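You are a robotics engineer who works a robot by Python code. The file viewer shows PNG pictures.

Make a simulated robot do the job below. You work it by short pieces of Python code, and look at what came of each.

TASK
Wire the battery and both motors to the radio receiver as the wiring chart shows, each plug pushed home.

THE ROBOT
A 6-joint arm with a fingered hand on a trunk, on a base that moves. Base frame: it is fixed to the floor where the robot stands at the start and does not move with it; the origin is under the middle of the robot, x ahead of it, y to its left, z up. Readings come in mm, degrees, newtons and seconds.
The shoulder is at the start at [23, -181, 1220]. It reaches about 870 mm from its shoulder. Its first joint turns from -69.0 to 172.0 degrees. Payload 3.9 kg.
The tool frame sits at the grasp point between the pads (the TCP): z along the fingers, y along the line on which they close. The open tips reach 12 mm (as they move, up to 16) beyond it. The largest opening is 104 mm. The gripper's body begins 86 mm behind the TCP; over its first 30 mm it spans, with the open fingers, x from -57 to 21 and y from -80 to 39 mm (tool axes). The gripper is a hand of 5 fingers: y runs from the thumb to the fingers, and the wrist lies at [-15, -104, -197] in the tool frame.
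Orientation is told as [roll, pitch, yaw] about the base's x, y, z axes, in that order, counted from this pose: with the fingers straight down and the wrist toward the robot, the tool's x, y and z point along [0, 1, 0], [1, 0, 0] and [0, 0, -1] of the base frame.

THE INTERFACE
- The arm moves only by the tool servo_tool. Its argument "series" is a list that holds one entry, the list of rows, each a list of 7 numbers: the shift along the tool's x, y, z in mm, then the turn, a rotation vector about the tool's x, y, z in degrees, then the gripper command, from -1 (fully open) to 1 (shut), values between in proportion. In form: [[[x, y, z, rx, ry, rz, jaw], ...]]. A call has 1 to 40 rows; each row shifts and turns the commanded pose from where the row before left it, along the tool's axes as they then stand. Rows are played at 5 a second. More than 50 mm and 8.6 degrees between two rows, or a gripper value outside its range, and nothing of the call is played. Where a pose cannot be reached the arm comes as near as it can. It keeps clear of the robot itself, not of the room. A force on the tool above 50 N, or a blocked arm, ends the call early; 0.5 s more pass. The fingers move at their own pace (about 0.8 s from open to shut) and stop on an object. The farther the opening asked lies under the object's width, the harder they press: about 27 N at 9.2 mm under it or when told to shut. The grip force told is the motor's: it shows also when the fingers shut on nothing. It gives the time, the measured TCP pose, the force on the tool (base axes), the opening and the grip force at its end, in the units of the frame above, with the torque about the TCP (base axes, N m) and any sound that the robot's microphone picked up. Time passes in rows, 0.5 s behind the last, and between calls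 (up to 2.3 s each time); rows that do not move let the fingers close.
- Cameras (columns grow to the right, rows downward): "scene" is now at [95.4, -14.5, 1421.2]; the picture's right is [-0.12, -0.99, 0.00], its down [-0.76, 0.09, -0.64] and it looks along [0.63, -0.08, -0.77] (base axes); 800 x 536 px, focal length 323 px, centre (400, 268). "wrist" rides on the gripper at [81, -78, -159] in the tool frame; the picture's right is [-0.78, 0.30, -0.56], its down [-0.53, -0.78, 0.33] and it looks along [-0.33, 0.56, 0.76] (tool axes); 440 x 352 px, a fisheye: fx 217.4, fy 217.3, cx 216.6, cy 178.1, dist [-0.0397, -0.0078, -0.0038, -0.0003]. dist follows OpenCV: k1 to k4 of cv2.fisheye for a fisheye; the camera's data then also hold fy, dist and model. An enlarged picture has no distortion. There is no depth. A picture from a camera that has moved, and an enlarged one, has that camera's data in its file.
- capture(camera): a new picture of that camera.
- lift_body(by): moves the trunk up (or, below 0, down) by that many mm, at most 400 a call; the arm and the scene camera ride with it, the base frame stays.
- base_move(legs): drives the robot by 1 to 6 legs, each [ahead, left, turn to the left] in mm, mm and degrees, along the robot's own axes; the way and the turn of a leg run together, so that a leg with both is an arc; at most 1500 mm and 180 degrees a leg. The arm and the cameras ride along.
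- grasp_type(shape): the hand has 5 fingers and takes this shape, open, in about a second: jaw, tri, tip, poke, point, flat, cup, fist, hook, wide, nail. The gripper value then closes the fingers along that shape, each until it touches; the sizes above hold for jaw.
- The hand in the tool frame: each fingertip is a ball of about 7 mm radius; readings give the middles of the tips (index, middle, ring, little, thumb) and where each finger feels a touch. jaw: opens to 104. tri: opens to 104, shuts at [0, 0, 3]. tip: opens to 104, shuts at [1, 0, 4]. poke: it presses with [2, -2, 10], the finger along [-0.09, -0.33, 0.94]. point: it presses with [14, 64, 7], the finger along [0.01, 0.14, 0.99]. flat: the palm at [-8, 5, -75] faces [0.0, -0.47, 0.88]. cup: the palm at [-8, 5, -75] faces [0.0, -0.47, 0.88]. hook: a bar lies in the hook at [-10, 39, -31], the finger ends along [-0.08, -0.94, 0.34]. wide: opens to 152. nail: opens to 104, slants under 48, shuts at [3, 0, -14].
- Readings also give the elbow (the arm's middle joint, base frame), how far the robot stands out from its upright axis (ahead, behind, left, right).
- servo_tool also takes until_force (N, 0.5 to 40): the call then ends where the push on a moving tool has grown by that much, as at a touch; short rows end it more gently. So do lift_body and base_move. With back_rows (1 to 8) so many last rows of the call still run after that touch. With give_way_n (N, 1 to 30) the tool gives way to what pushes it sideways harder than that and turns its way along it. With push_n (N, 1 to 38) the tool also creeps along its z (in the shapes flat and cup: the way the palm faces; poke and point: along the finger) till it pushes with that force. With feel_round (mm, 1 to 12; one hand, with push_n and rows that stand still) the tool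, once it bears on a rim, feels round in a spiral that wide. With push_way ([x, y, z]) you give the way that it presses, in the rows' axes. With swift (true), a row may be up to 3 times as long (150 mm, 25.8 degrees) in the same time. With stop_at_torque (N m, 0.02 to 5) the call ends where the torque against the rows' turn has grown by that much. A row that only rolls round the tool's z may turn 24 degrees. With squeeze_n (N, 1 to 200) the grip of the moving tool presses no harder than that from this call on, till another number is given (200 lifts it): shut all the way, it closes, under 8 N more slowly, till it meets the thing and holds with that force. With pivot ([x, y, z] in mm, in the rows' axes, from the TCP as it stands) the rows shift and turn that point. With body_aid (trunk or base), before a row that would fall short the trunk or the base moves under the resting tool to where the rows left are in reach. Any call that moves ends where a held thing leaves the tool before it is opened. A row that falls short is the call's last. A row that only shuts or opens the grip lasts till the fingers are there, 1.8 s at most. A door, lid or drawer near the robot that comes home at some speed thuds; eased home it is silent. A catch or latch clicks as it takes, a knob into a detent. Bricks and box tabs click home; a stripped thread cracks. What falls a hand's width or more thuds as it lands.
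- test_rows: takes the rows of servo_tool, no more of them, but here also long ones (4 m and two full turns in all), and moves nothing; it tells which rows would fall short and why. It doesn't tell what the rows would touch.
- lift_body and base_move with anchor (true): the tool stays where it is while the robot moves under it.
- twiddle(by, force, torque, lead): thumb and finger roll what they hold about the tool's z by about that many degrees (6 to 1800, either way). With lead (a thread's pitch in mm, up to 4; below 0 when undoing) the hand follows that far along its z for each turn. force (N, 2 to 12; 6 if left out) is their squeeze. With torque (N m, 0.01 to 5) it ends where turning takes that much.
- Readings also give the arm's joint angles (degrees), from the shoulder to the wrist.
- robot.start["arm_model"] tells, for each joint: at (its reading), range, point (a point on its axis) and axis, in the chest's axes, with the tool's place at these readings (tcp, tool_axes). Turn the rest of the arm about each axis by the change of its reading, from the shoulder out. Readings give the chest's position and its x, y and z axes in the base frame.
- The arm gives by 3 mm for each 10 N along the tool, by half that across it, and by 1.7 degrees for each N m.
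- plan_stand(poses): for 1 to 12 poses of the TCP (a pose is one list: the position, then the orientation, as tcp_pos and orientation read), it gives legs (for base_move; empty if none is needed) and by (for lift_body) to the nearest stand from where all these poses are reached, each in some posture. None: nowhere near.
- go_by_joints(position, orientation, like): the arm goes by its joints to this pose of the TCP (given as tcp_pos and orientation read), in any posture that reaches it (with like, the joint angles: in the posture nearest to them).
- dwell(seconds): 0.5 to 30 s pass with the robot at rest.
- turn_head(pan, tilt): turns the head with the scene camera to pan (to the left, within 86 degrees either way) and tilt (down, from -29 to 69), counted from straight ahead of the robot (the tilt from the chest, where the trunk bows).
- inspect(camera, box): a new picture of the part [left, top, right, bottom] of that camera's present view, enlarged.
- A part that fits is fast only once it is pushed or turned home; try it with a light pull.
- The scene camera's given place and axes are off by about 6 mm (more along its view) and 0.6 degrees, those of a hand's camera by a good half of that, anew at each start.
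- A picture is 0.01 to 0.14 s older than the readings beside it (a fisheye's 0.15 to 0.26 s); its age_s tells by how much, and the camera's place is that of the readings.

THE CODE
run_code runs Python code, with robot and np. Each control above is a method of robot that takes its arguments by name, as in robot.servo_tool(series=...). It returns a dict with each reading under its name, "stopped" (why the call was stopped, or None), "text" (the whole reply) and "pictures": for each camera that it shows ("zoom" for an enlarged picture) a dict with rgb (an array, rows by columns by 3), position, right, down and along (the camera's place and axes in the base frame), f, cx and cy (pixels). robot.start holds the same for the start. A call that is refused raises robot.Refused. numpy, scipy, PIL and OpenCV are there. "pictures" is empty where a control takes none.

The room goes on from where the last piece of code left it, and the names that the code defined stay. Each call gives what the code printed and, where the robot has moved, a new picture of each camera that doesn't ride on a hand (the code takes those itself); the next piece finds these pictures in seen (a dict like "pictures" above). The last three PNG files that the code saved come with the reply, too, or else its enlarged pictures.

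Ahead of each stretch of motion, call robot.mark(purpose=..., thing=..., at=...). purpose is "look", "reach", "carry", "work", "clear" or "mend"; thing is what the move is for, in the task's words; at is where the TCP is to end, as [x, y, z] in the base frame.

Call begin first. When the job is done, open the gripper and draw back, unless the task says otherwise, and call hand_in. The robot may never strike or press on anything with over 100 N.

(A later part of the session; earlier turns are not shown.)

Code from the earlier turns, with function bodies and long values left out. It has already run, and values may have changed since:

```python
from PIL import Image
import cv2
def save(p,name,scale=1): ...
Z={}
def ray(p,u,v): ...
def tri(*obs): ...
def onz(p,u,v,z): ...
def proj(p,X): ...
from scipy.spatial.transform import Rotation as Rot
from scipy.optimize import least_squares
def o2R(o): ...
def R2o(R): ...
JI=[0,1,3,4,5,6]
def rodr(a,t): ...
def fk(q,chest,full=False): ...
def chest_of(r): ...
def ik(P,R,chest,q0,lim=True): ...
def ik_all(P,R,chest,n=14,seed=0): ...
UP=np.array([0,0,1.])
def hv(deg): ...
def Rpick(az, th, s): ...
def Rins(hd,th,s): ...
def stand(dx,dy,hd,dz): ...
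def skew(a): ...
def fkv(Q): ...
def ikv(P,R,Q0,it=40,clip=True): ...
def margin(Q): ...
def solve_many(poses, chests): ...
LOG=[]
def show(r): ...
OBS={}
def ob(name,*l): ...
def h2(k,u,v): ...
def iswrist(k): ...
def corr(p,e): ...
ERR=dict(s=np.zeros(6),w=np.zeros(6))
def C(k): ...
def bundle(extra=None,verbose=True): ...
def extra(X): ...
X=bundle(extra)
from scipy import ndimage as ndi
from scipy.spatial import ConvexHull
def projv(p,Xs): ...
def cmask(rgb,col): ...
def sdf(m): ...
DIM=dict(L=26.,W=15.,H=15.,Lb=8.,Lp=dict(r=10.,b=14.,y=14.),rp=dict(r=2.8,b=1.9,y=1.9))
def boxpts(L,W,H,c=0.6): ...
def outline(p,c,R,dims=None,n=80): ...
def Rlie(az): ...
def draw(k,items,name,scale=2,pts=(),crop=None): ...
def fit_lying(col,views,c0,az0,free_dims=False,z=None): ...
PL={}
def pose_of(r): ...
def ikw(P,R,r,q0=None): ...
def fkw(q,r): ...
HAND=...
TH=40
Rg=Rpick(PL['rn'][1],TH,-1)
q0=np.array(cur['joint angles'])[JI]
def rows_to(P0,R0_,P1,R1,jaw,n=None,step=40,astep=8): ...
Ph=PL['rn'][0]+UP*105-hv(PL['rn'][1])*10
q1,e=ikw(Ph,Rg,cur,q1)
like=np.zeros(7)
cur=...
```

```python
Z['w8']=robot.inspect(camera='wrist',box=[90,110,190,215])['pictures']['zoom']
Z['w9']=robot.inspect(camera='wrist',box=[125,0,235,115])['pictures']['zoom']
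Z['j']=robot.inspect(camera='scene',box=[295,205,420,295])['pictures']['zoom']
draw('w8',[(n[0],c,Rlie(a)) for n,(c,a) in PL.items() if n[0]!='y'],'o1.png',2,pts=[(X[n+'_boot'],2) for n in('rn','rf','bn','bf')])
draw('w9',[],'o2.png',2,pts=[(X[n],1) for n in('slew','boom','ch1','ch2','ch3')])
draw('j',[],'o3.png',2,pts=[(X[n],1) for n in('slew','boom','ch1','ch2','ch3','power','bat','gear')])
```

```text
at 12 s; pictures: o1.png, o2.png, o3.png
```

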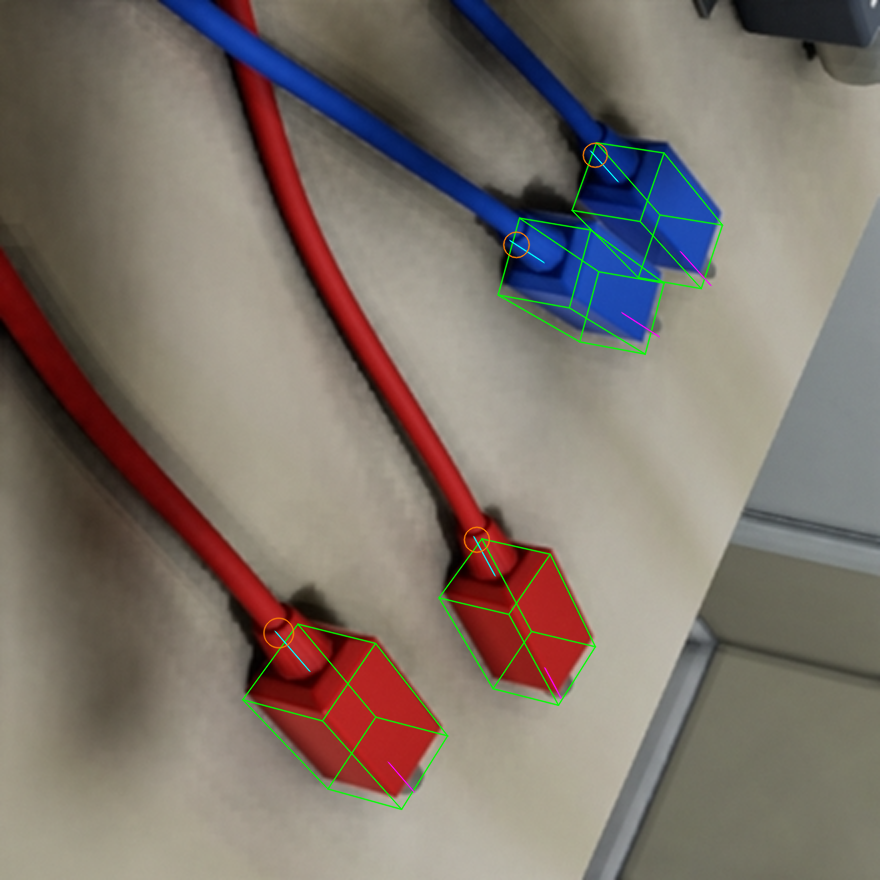

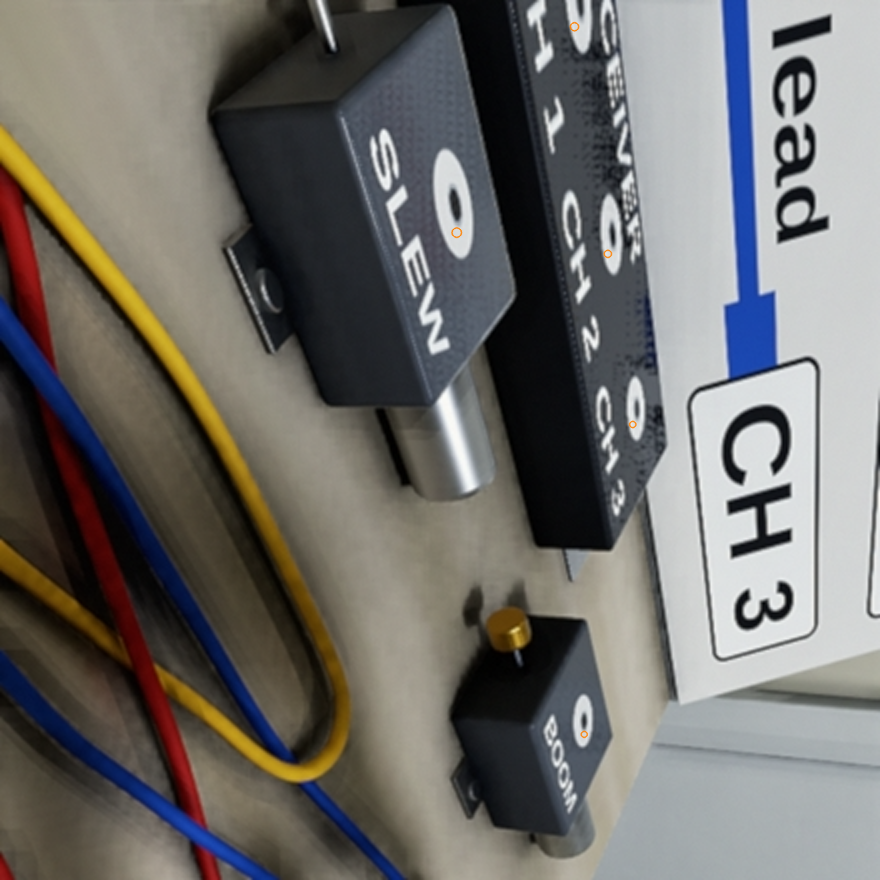

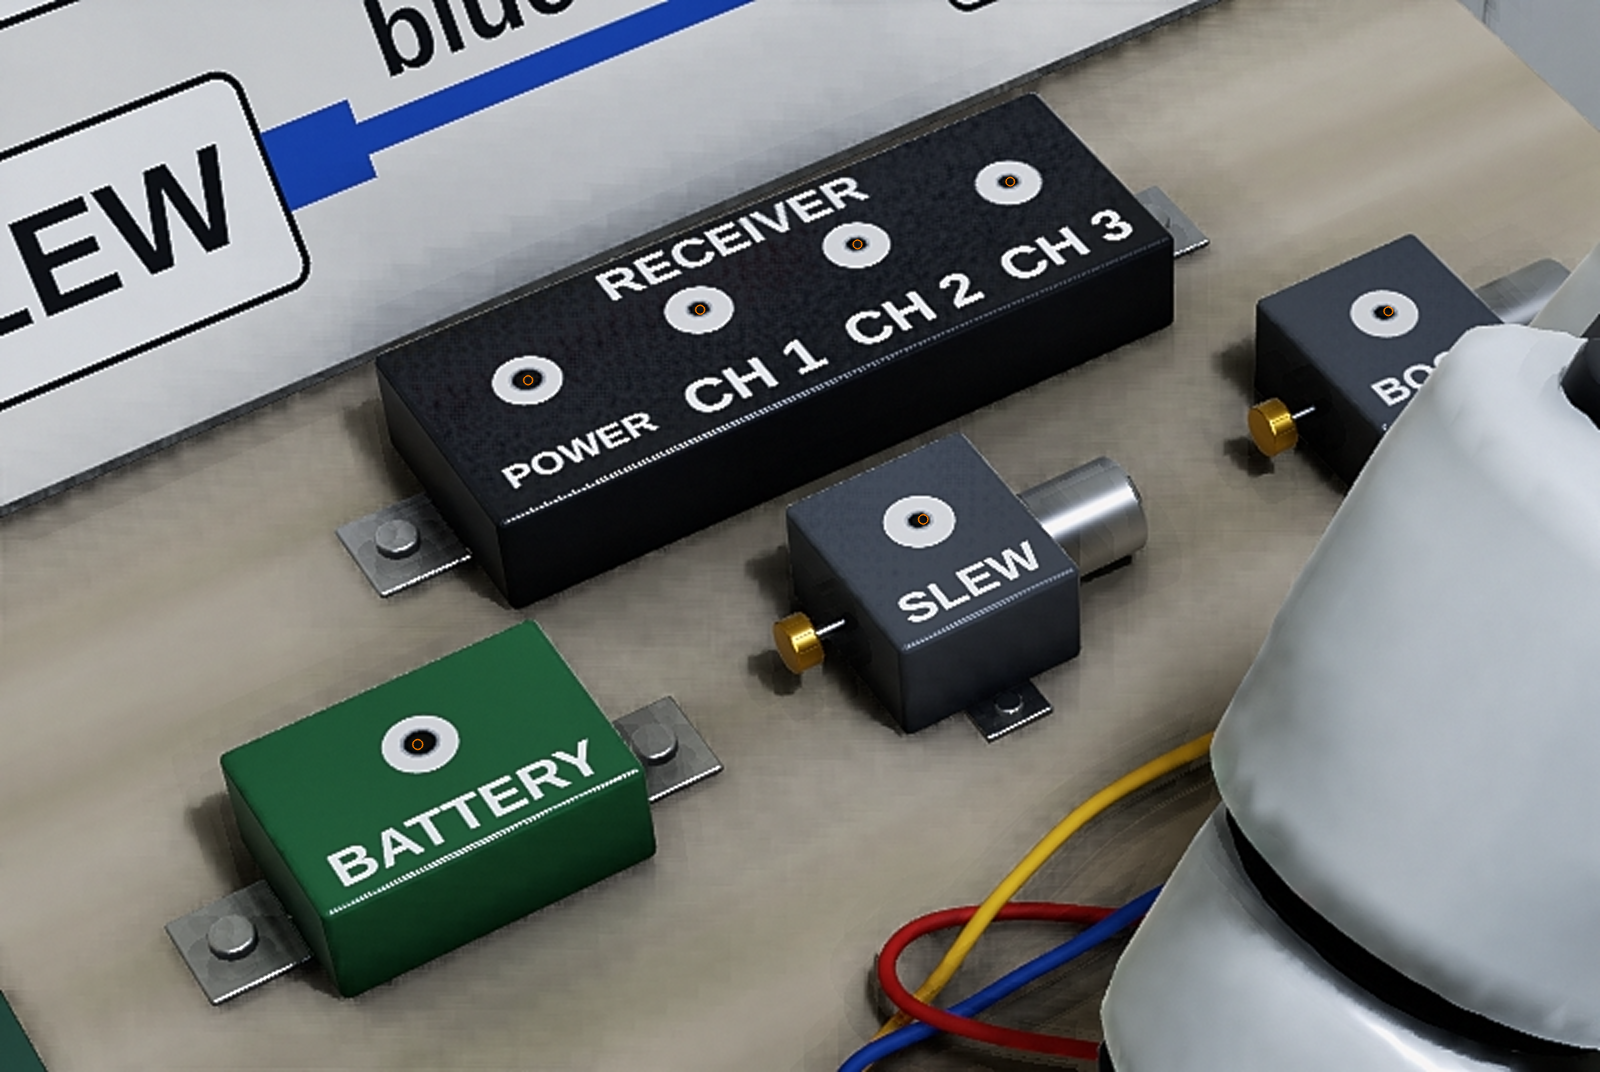

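```python
ob('power',h2('j',527,380));ob('ch1',h2('j',699,309.5));ob('ch2',h2('j',856,245),h2('w9',611.5,234));ob('ch3',h2('j',1008,183),h2('w9',635.5,408))
ob('slew',h2('j',919.5,521),h2('w9',454,204));ob('boom',h2('j',1384,313),h2('w9',583,720));ob('bat',h2('j',420,743))
ob('chart_tr',h2('w7',660,124))
OBS['chart_br']=[('ch0',711,505),h2('w9',678,703)]
ob('tab_fr',h2('w7',275,513),('u',624,100))
ob('rn_boot',h2('w8',282,623));ob('rf_boot',h2('w8',480,530));ob('bn_boot',h2('w8',520,234));ob('bf_boot',h2('w8',598,141))
OBS.pop('tab_fr')
X=bundle(extra)
for n,views in dict(rn=['b','f','w2','w5','w8'],rf=['b','f','w2','w5','w8'],yn=['a','g','w4'],yf=['a','g','w4'],bn=['b','f','w2','w5','w8'],bf=['b','f','w2','w8']).items():
    x,e=fit_lying(n[0],views,*PL[n]);print(n,x,round(e,2));PL[n]=(x[:3],x[3])
Z['w10']=robot.inspect(camera='wrist',box=[160,140,310,300])['pictures']['zoom']
P,R=pose_of(cur)
draw('w10',[],'o1.png',2,pts=[(P+R@np.array(t),7) for t in cur['fingertips']])
Z['k']=robot.inspect(camera='scene',box=[400,205,500,290])['pictures']['zoom']
draw('k',[],'o2.png',1,pts=[(P+R@np.array(t),7) for t in cur['fingertips']])
```

```text
scene [9.14 3.68 4.36 0.65 0.48 0.2 ] [2.39 2.1  1.25 0.14 0.17 0.08] 
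wrist [ 0.07  0.84  3.54 -0.15  0.36 -0.08] [1.18 0.8  0.58 0.11 0.15 0.07]
power [759.  -21.5 828.4] [0.9 0.6 1. ] [('c', 0.2), ('w1', 0.2), ('i', 0.2), ('j', 0.1)]
ch1 [752.5 -63.  828.4] [0.9 0.6 1. ] [('c', 0.1), ('w1', 0.7), ('i', 0.5), ('j', 0.1)]
ch2 [ 746.6 -102.4  828.4] [0.9 0.7 1. ] [('c', 0.2), ('w1', 0.8), ('j', 0.1), ('w9', 1.3)]
ch3 [ 740.4 -142.   828.4] [0.9 0.7 1. ] [('c', 0.2), ('w1', 1.2), ('j', 0.2), ('w9', 1.4)]
slew [670.4 -58.2 828.5] [0.8 0.5 0.9] [('c', 0.1), ('w1', 0.4), ('d', 0.0), ('j', 0.2), ('w9', 0.9)]
boom [ 652.  -176.8  828.5] [0.8 0.6 0.9] [('c', 0.3), ('w1', 0.3), ('w2', 0.4), ('e', 0.2), ('j', 0.1), ('w9', 1.0)]
bat [688.4  55.3 828.2] [1.3 0.6 1.7] [('d', 0.2), ('w1', 1.3), ('j', 0.3)]
gear [614.8 109.8 830.4] [0.9 0.5 1.4] [('a', 0.2), ('w1', 1.0), ('g', 0.4), ('w4', 0.5), ('d', 0.2)]
rn_tip [ 461.4 -171.6  807.9] [0.7 0.7 1. ] [('b', 0.1), ('w2', 0.4), ('f', 0.2)]
rf_tip [ 485.  -203.7  807.9] [0.8 0.8 1. ] [('b', 0.4), ('w2', 1.2), ('f', 0.4)]
bn_tip [ 552.6 -191.7  807.5] [0.9 0.7 1. ] [('b', 0.3), ('w2', 0.8), ('f', 0.7)]
bf_tip [ 570.6 -202.7  807.5] [0.9 0.7 1. ] [('b', 0.2), ('w2', 0.7), ('f', 0.5)]
rn_boot [ 476.8 -129.6  807.5] [0.6 0.6 0.8] [('b', 0.1), ('w2', 0.5), ('f', 0.1), ('w5', 0.9), ('w8', 0.7)]
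rf_boot [ 502.5 -162.6  807.5] [0.6 0.6 0.8] [('b', 0.4), ('w2', 0.3), ('f', 0.3), ('w5', 0.8), ('w8', 0.6)]
bn_boot [ 545.7 -144.1  807.9] [0.6 0.6 0.8] [('b', 0.3), ('w2', 1.0), ('f', 0.2), ('w5', 0.2), ('w8', 0.5)]
bf_boot [ 568.7 -153.7  808. ] [0.7 0.6 0.8] [('b', 0.5), ('w2', 1.3), ('f', 0.5), ('w5', 0.3), ('w8', 0.4)]
yn_tip [516.9 127.9 807.3] [0.7 0.7 1.1] [('a', 0.5), ('g', 1.0), ('w4', 0.2)]
yf_tip [552.5 123.  807.7] [0.7 0.6 1. ] [('a', 0.4), ('g', 0.5), ('w4', 0.3)]
yn_boot [528.4  78.8 807.7] [0.7 0.6 1. ] [('a', 0.3), ('g', 0.2), ('w4', 0.2)]
yf_boot [568.4  76.1 807.6] [0.9 0.7 1. ] [('a', 0.5), ('w4', 0.6)]
chart_tl [ 975.    98.2 1066.5] [2.8 1.  1.3] [('ch0', 0.4), ('i', 0.2), ('w6', 0.6)]
chart_tr [ 920.  -316.1 1066.6] [2.5 1.8 1.3] [('ch0', 0.4), ('i', 0.5), ('w6', 0.6), ('w7', 6.7)]
chart_bl [828.  117.9 805.9] [2.1 0.8 2.1] [('ch0', 0.3), ('i', 0.6), ('w6', 1.7), ('ch', 0.3), ('w1', 1.1)]
mat_far [828.5 125.2 800.3] [2.1 0.8 2. ] [('ch', 0.4), ('i', 1.0), ('w6', 0.3), ('w1', 0.2)]
mat_near [475.9 179.7 800.2] [1.3 1.2 2. ] [('u', 1.1), ('s1', 2.4), ('w3', 0.7)]
lorry_br [849.7 187.1 806.4] [3.  0.9 2.8] [('ch', 0.4), ('i', 0.3), ('w6', 2.1)]
chart_br [ 775.3 -298.7  805.6] [3.  1.8 2.1] [('ch0', 0.9), ('w9', 1.7)]
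rn [ 469.6 -150.9  806.8 -108. ] 0.34
rf [ 494.2 -183.4  807.  -110.9] 0.36
yn [524.  101.1 806.3 103.7] 0.22
yf [561.8  97.7 807.  110. ] 0.21
bn [ 550.  -165.6  806.5  -79.1] 0.38
bf [ 570.4 -176.1  806.7  -87. ] 0.36
at 12 s; pictures: o1.png, o2.png
```

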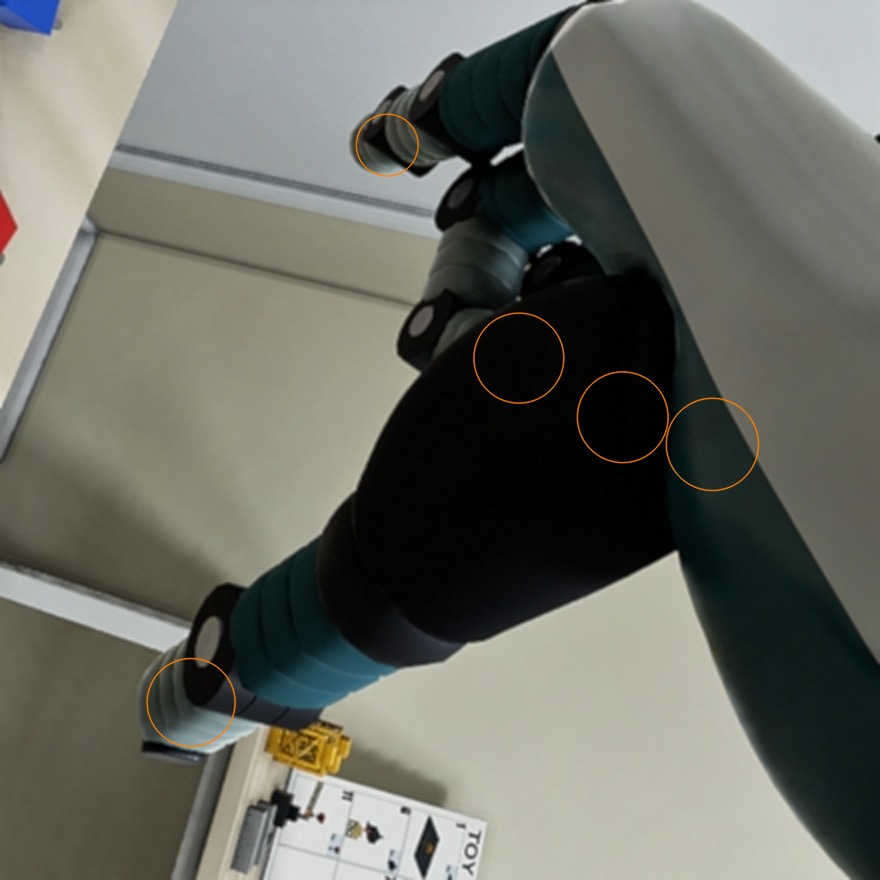

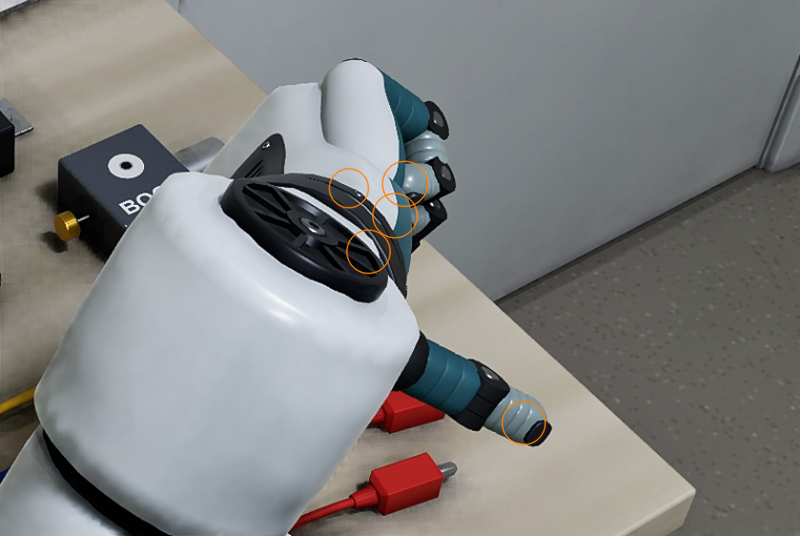

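```python
def jaw(w): return float(np.clip(1-w/52.,-1,1))
def F(v): return [float(x) for x in v]
def path_rows(P0,R0_,way,step=25,astep=6):
    rows=[]
    for w in way:
        P1,R1,j=w[:3];n=w[3] if len(w)>3 else None
        rows+=rows_to(P0,R0_,np.array(P1,float),R1,j,n=n,step=step,astep=astep);P0,R0_=np.array(P1,float),R1
    return rows
def go(way,step=25,astep=6,**kw):
    global cur
    rows=path_rows(*pose_of(cur),way,step,astep)
    cur=robot.servo_tool(series=[rows],**kw);LOG.append(cur);show(cur)
    P,R=pose_of(cur);print(' err',P-way[-1][0],np.degrees(Rot.from_matrix(R@way[-1][1].T).as_rotvec()),'tips',cur['fingertips'][0],cur['fingertips'][4])
    return cur
def tips_w(r=None):
    r=r or cur;P,R=pose_of(r);return [P+R@np.array(t) for t in r['fingertips']]
def zoomat(cam,key,P,half):
    full=robot.capture(camera=cam)['pictures'][cam]
    u,v=projv(corr(full,ERR['w' if cam=='wrist' else 's']),P)[0];H,W=full['rgb'].shape[:2]
    hx,hy=(half,half) if cam=='wrist' else (half*1.49,half)
    u=np.clip(u,hx,W-hx);v=np.clip(v,hy,H-hy)
    Z[key]=robot.inspect(camera=cam,box=[int(round(x)) for x in(u-hx,v-hy,u+hx,v+hy)])['pictures']['zoom'];return Z[key]
PL['rn']=(np.array([469.6,-150.9,806.7]),-109.0)
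c,az=PL['rn'];Rg=Rpick(az,TH,-1)
Pg=c-hv(az)*1+UP*1.5-Rg@np.array([0.5,0,5.5])
robot.mark(purpose='reach',thing='red lead plug',at=F(Pg))
go([(Pg+UP*22,Rg,jaw(26))],step=20)
print(tips_w())
zoomat('wrist','w11',c+UP*10,45)
draw('w11',[('r',PL[n][0],Rlie(PL[n][1])) for n in('rn','rf')],'o1.png',2,pts=[(t,7) for t in tips_w()[::4]])
```

```text
stopped None | t 13.6 | tcp_pos [469.0, -146.7, 834.3] | orientation [-49.9, -0.4, -19.1] | contact_force [-0.2, -0.9, -0.9] | torque [0.03, -0.01, -0.01] | width 27.9 | grasp_force 13.8 | joint angles [-13.9, 26.7, 0.0, 113.0, -32.0, -78.1, 15.2] | 
{"joints allow a turn about the tool's z of": [110.0, -90.0]}
 err [-2.2 -0.4  0.2] [-0.  -0.4 -0.1] tips [-0.4, 16.8, 2.6] [0.1, -21.7, 3.4]
[array([ 484.1, -154.3,  833. ]), array([ 474.9, -115.7,  872.1]), array([ 471.1, -119.1,  889.4]), array([ 469.5, -120.7,  902.2]), array([ 447.7, -142. ,  831.9])]
at 14 s; pictures: scene, o1.png
```

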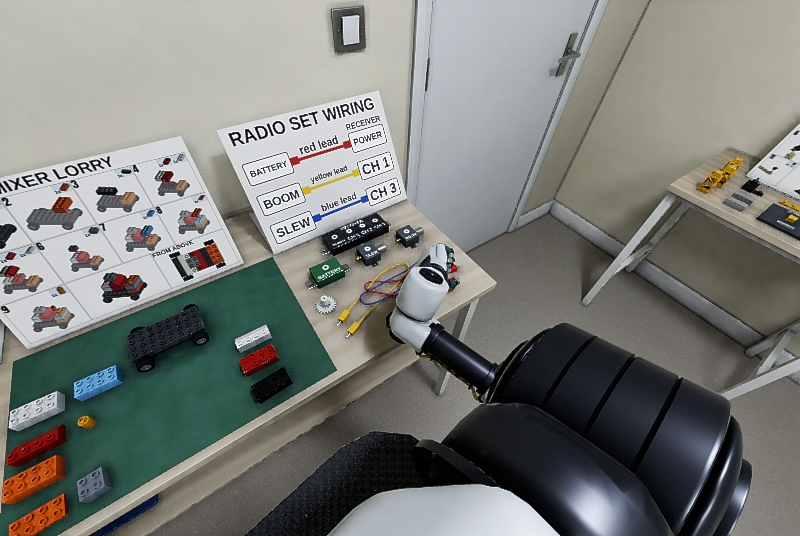

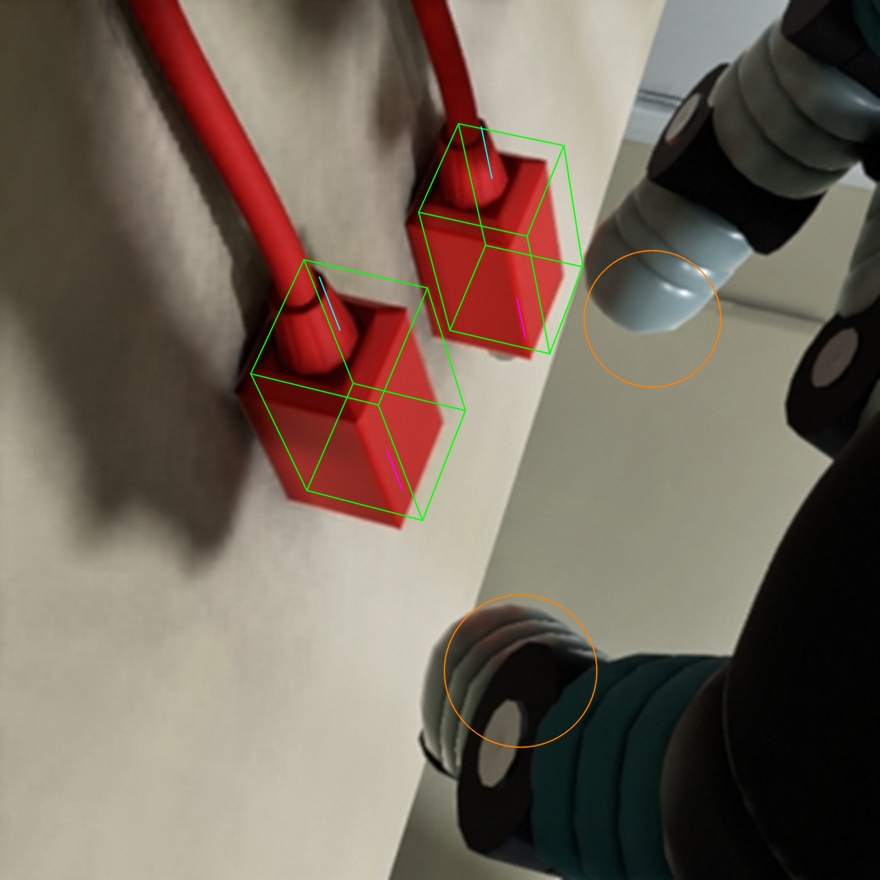

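```python
for n in('rn','rf'):
    x,e=fit_lying('r',['w11'],*PL[n]);print(n,x,round(e,2))
    x,e=fit_lying('r',['w11'],*PL[n],z=805.5);print(n,x,round(e,2))
w=robot.capture(camera='wrist');print(w['pictures']['wrist']['position'],Z['w11']['position'])
P,R=pose_of(cur)
with np.printoptions(precision=3):
    for k,r_ in(('w0',robot.start),('w11',cur)):
        P_,R_=pose_of(r_);p=Z[k];print(R_.T@(p['position']-P_),R_.T@p['right'],R_.T@p['along'])
print(cur['text'])
zoomat('scene','l',c,35);draw('l',[('r',PL[n][0],Rlie(PL[n][1])) for n in('rn','rf')],'o2.png',1,pts=[(t,7) for t in tips_w()[::4]])
```

```text
rn [ 468.  -153.9  804.  -107.8] 0.13
rn [ 467.6 -149.9  805.5 -106.8] 0.17
rf [ 493.5 -189.   803.5 -111. ] 0.11
rf [ 492.3 -182.6  805.5 -108.9] 0.21
[451.7  44.  874.1] [451.7  44.  874.1]
[  81.977  -76.2   -158.657] [-0.775  0.297 -0.558] [-0.335  0.556  0.761]
[  81.562  -78.468 -159.5  ] [-0.777  0.296 -0.556] [-0.331  0.558  0.761]
t: 13.6
tcp_pos: [469.0, -146.7, 834.3]
orientation: [-49.9, -0.4, -19.1]
contact_force: [-0.2, -0.9, -0.9]
torque: [0.03, -0.01, -0.01]
width: 27.9
grasp_force: 13.8
shape: tip
fingertips: [[-0.4, 16.8, 2.6], [-8.8, -4.3, -48.3], [-25.0, -6.7, -56.0], [-36.1, -7.5, -62.7], [0.1, -21.7, 3.4]]
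joint angles: [-13.9, 26.7, 0.0, 113.0, -32.0, -78.1, 15.2]
elbow: [112.4, 21.1, 925.6]
joints allow a turn about the tool's z of: [110.0, -90.0]
trunk travel left (down, up): [-325.0, 132.0]
robot x, y, heading: [153.1, 347.9, -0.8]
stands out: [387.0, 287.0, 284.0, 512.0]
chest position: [131.3, 344.7, 1219.7]
chest axes: [[0.9988, -0.0114, -0.0474], [0.0115, 0.9999, 0.003], [0.0473, -0.0036, 0.9989]]
head pan, tilt: [-42.0, 48.0]
at 14 s; pictures: o2.png
```

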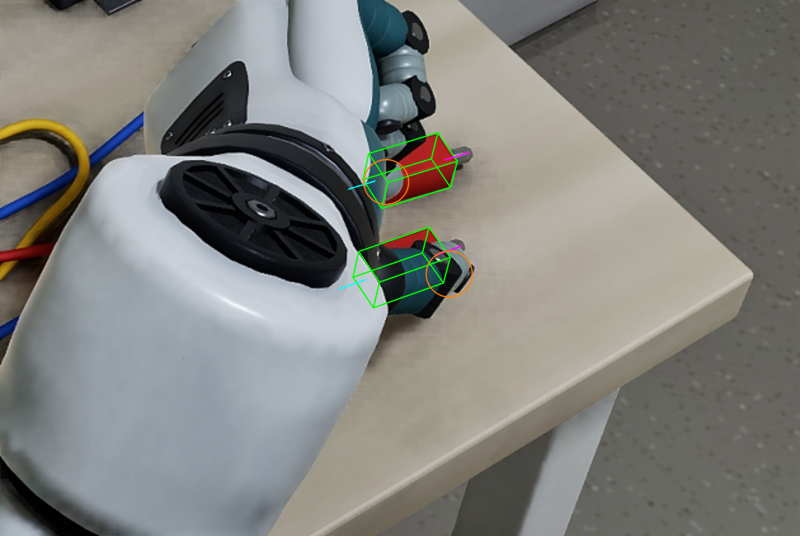

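```python
c=np.array([468.5,-151.2,805.5]);az=-108.5;Rg=Rpick(az,TH,-1)
Pg=c-hv(az)*1-Rg@np.array([0.3,0,3.8])
robot.mark(purpose='reach',thing='red lead plug',at=F(Pg))
go([(Pg+UP*7,Rg,jaw(26),2),(Pg-UP*3,Rg,jaw(26),6)],until_force=3)
print(cur['text']);print(tips_w())
zoomat('wrist','w12',c+UP*3,40)
draw('w12',[('r',c,Rlie(az))],'o1.png',2,pts=[(t,7) for t in tips_w()[::4]])
```

```text
stopped stopped in row 7: the force on the tool changed by as much as was asked; the commanded pose now lies on the row's line, as far along as the tool got | t 15.8 | tcp_pos [470.1, -147.0, 810.5] | orientation [-50.0, 0.1, -18.5] | contact_force [-0.5, 0.4, 1.6] | torque [-0.02, -0.01, 0.01] | width 22.9 | grasp_force 0.0 | joint angles [-13.9, 24.8, 0.0, 108.9, -33.8, -74.3, 16.1] | 
{'touch': [[2.5, 21.9, 12.7], None, None, None, None], "joints allow a turn about the tool's z of": [110.0, -100.0], 'stopped in row 7': "the force on the tool changed by as much as was asked; the commanded pose now lies on the row's line, as far along as the tool got"}
 err [0.4 0.7 5.3] [0.  0.1 0. ] tips [-0.1, 20.4, 3.9] [0.1, -21.7, 3.4]
t: 15.8
tcp_pos: [470.1, -147.0, 810.5]
orientation: [-50.0, 0.1, -18.5]
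contact_force: [-0.5, 0.4, 1.6]
torque: [-0.02, -0.01, 0.01]
width: 22.9
grasp_force: 0.0
shape: tip
fingertips: [[-0.1, 20.4, 3.9], [-9.5, -3.8, -46.8], [-25.0, -6.7, -56.0], [-36.1, -7.5, -62.7], [0.1, -21.7, 3.4]]
touch: [[2.5, 21.9, 12.7], -, -, -, -]
joint angles: [-13.9, 24.8, 0.0, 108.9, -33.8, -74.3, 16.1]
elbow: [110.4, 30.2, 924.5]
joints allow a turn about the tool's z of: [110.0, -100.0]
trunk travel left (down, up): [-325.0, 132.0]
robot x, y, heading: [153.1, 347.9, -0.8]
stands out: [388.0, 287.0, 284.0, 514.0]
chest position: [131.8, 346.0, 1220.4]
chest axes: [[0.9988, -0.0113, -0.0473], [0.0115, 0.9999, 0.003], [0.0473, -0.0035, 0.9989]]
head pan, tilt: [-42.0, 48.0]
stopped in row 7: the force on the tool changed by as much as was asked; the commanded pose now lies on the row's line, as far along as the tool got
[array([ 488.5, -156.4,  808. ]), array([ 476. , -117.6,  847.9]), array([ 472.4, -119.5,  865.7]), array([ 471. , -121.1,  878.5]), array([ 448.7, -142.5,  808.3])]
at 16 s; pictures: scene, o1.png
```

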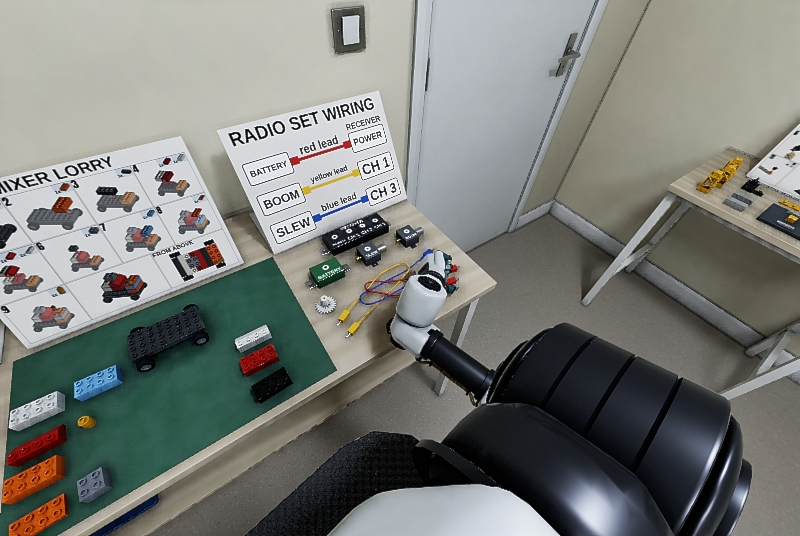

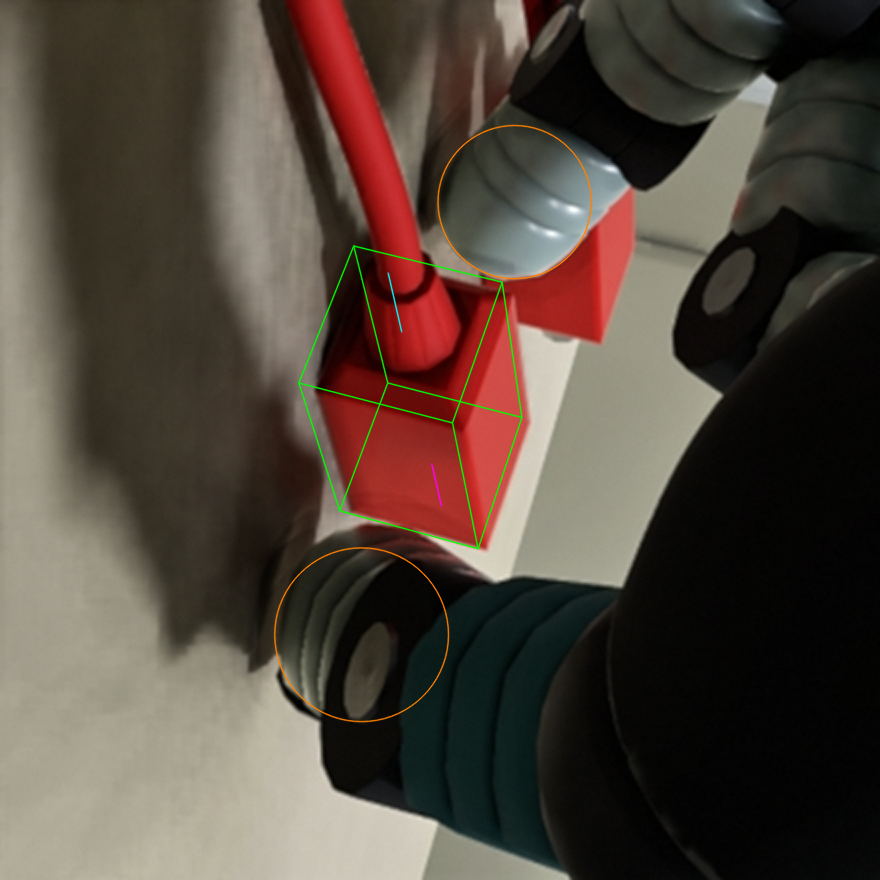

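```python
P,R=pose_of(cur)
go([(P+UP*0.4,R,1,1),(P+UP*0.4,R,1,3)])
print(cur['touch'] if 'touch' in cur else None)
zoomat('wrist','w13',c+UP*3,40)
draw('w13',[('r',c+UP*1.3,Rlie(az))],'o1.png',2,pts=[(t,7) for t in tips_w()[::4]])
```

```text
stopped None | t 17.4 | tcp_pos [472.3, -147.1, 811.0] | orientation [-50.0, 0.2, -18.3] | contact_force [0.7, 0.4, 3.0] | torque [-0.03, -0.01, -0.01] | width 2.4 | grasp_force 26.9 | joint angles [-13.9, 24.7, 0.0, 109.0, -33.9, -74.3, 16.0] | 
{'mean force': [0.65, -0.1, 2.12], 'touch': [[-0.2, 6.3, 4.4], None, None, None, [-1.3, -6.4, 3.2]], "joints allow a turn about the tool's z of": [110.0, -100.0]}
 err [ 2.2 -0.1  0.1] [0.  0.1 0.2] tips [1.2, 8.6, 4.7] [-1.3, -11.1, 2.3]
[[-0.2, 6.3, 4.4], None, None, None, [-1.3, -6.4, 3.2]]
at 17 s; pictures: scene, o1.png
```

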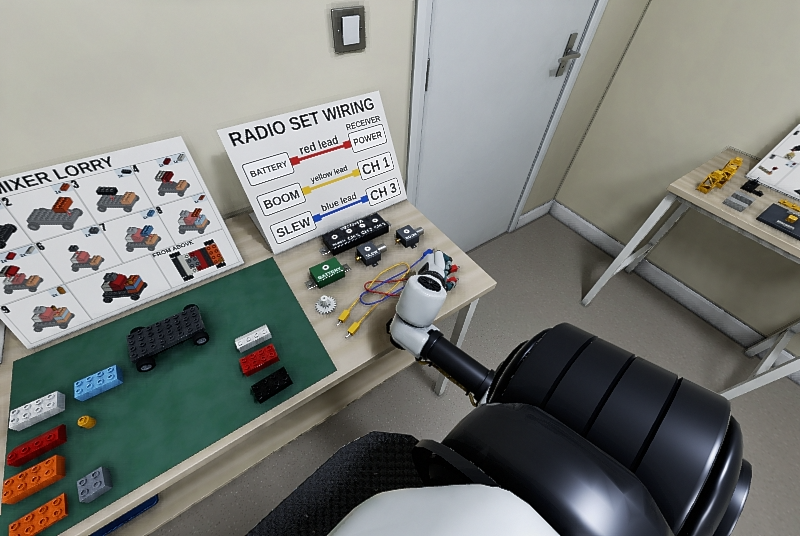

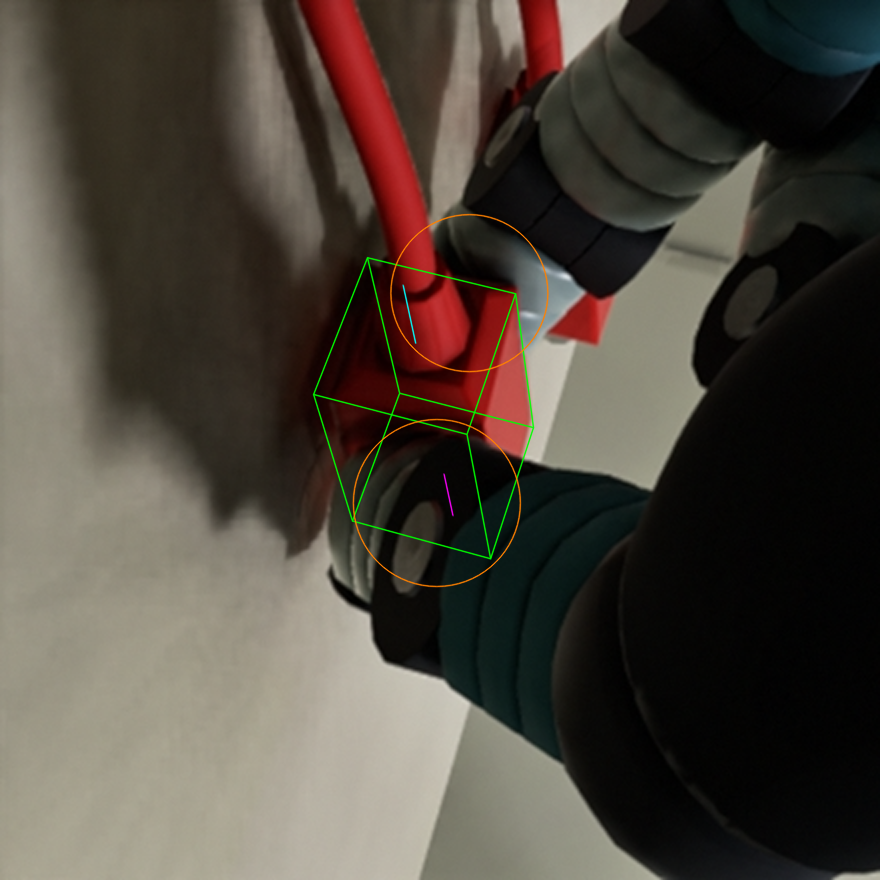

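```python
from scipy.spatial.transform import Slerp
from scipy.interpolate import CubicSpline
def smooth_way(P0,R0_,pts,R1,jaws,n,rot=(0.05,0.9)):
    # spline through pts, turning on the way; ease in and out
    K=np.array([P0]+[np.array(p,float) for p in pts]);s=np.r_[0,np.cumsum(np.linalg.norm(np.diff(K,axis=0),axis=1)**.7)];s/=s[-1]
    cs=CubicSpline(s,K,bc_type='natural');sl=Slerp([0,1],Rot.from_matrix([R0_,R1]));way=[]
    for i in range(1,n+1):
        u=i/n;e=.5*u+.5*(3*u*u-2*u**3);w=np.clip((u-rot[0])/(rot[1]-rot[0]),0,1)
        way.append((cs(e),sl(w).as_matrix(),jaws(u) if callable(jaws) else jaws,1))
    return way
def check(way,verbose=True):
    q=np.array(cur['joint angles'])[JI];m=99;out=[]
    for w in way:
        q,e=ikw(np.array(w[0]),w[1],cur,q);out.append(np.r_[w[0],q,e,(w[0]+w[1]@np.array(HAND['cam'][0]))[2]-32])
    out=np.array(out)
    if verbose: print(out[::max(1,len(out)//8)].round(0));print(out[-1].round(0))
    rows=np.array(path_rows(*pose_of(cur),way));print('max row',np.linalg.norm(rows[:,:3],axis=1).max().round(1),np.linalg.norm(rows[:,3:6],axis=1).max().round(1),'margin',margin(out[:,3:9]).min().round(0),'max dq',np.abs(np.diff(out[:,3:9],axis=0)).max().round(0) if len(out)>1 else 0)
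    print(robot.test_rows(series=[rows.tolist()])['text'].split('\n')[0])
SK={n:np.r_[X[n][:2],828.4] for n in('power','ch1','ch2','ch3','slew','boom','bat')}
P,R=pose_of(cur)
def Rplug_tool(th,s):
    t=np.radians(th);a=np.array([s*np.sin(t),0,np.cos(t)]);return a
a_t=Rplug_tool(TH,-1);c_t=np.array([0.0,0,4.2])+a_t*1
Ri=Rins(75,TH,-1)
tip_t=c_t+a_t*22.3
Phov=SK['power']+UP*20-Ri@tip_t
way=smooth_way(P,R,[P+[8,3,50],[620,-100,935],Phov+[-12,-6,30],Phov],Ri,1,20,rot=(0.1,0.9))
check(way)
```

```text
[[ 472. -147.  820.  -14.   26.  110.  -32.  -75.   16.    0.  831.]
 [ 474. -146.  844.  -15.   33.  116.  -22.  -80.   18.    0.  874.]
 [ 488. -142.  872.  -19.   52.  124.    0.  -82.   35.    0.  937.]
 [ 522. -134.  901.  -21.   72.  125.   20.  -75.   52.    4.  997.]
 [ 574. -118.  925.   -3.   61.  119.   31.  -78.   39.    0. 1047.]
 [ 633.  -94.  936.   15.   47.  110.   34.  -84.   29.    0. 1078.]
 [ 687.  -66.  934.   25.   38.   99.   37.  -82.   25.    0. 1090.]
 [ 727.  -42.  921.   30.   34.   90.   43.  -76.   24.    0. 1082.]
 [ 749.  -29.  901.   31.   34.   81.   54.  -68.   21.    0. 1061.]
 [ 756.  -25.  882.   32.   33.   75.   60.  -63.   17.    0. 1039.]]
[ 758.  -24.  875.   32.   33.   74.   60.  -63.   16.    0. 1031.]
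max row 32.7 5.6 margin 18.0 max dq 20.0
would fall short: row 7 (row 7: the arm can't take that pose from this posture; short by 21.0 mm and 5.0 degrees; another posture of the arm reaches the last pose; with body_aid the robot looks for a place from which the rows are in reach)
at 17 s; pictures: scene
```

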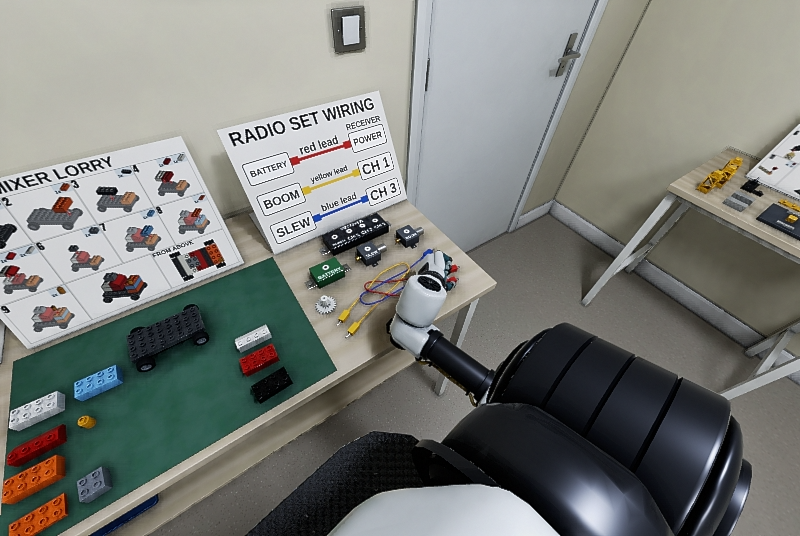

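```python
way=smooth_way(P,R,[P+[12,3,42],[620,-100,915],Phov+[-14,-7,28],Phov],Ri,1,22,rot=(0.25,0.95))
check(way)
```

```text
[[ 473. -147.  818.  -13.   26.  109.  -33.  -75.   16.    0.  830.]
 [ 477. -146.  837.  -12.   27.  112.  -31.  -78.   14.    0.  849.]
 [ 489. -143.  859.   -9.   27.  114.  -30.  -81.   10.    0.  871.]
 [ 516. -136.  881.   -4.   31.  117.  -17.  -87.   11.    0.  921.]
 [ 558. -124.  899.    4.   34.  116.   -3.  -90.   14.    0.  975.]
 [ 608. -105.  913.   14.   34.  110.    8.  -91.   15.    0. 1019.]
 [ 659.  -81.  920.   23.   31.  103.   16.  -89.   17.    0. 1051.]
 [ 702.  -57.  920.   29.   29.   95.   24.  -85.   19.    0. 1069.]
 [ 732.  -38.  912.   32.   30.   89.   34.  -78.   21.    0. 1071.]
 [ 749.  -29.  897.   32.   31.   82.   46.  -70.   21.    0. 1059.]
 [ 756.  -25.  881.   32.   33.   75.   60.  -63.   17.    0. 1038.]]
[ 758.  -24.  875.   32.   33.   74.   60.  -63.   16.    0. 1031.]
max row 28.5 5.8 margin 24.0 max dq 8.0
every row is in reach
at 17 s; pictures: scene
```

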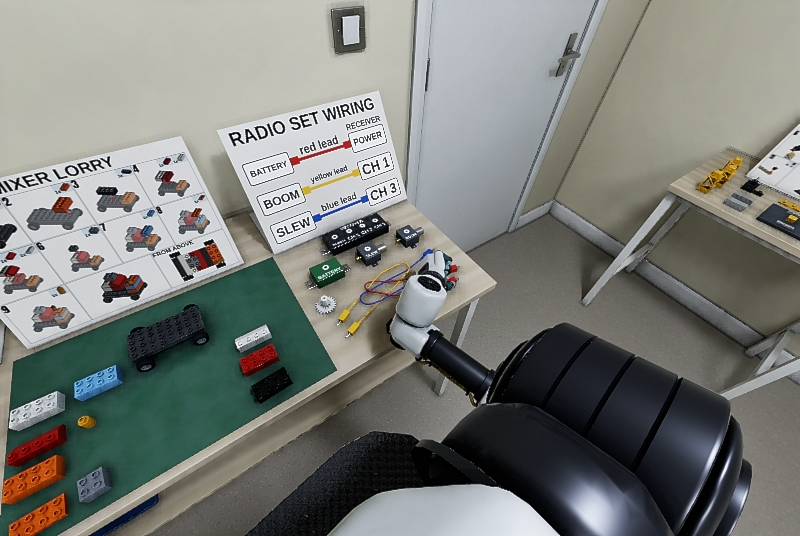

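```python
robot.mark(purpose='carry',thing='red lead plug to POWER',at=F(Phov-UP*29))
go(way)
def look_held(col,kw,ks,c_t,Rt,sock):
    P,R=pose_of(cur);cw=P+R@c_t
    zoomat('wrist',kw,cw,40);zoomat('scene',ks,cw-UP*15,26)
    draw(kw,[(col,cw,R@Rt)],'o1.png',2,pts=[(SK[sock],2)]);draw(ks,[(col,cw,R@Rt)],'o2.png',2,pts=[(SK[sock],2)])
def Rt_of(a): y=np.array([0,1.,0]);return np.c_[a,y,np.cross(a,y)]
look_held('r','w14','m',c_t,Rt_of(a_t),'power')
```

```text
stopped None | t 22.3 | tcp_pos [760.2, -24.1, 874.0] | orientation [39.9, 0.0, -15.0] | contact_force [0.6, -0.2, -0.8] | torque [-0.01, 0.01, -0.01] | width 4.6 | grasp_force 11.9 | joint angles [31.8, 32.5, 0.0, 74.8, 59.4, -62.7, 16.5] | 
{'touch': [[2.6, 5.0, 5.4], None, None, None, [0.1, -7.8, 2.3]], "joints allow a turn about the tool's z of": [100.0, -40.0]}
 err [ 1.9 -0.  -0.9] [-0.1  0.   0. ] tips [2.1, 8.8, 5.8] [0.6, -12.9, 2.4]
at 22 s; pictures: scene, o1.png, o2.png
```

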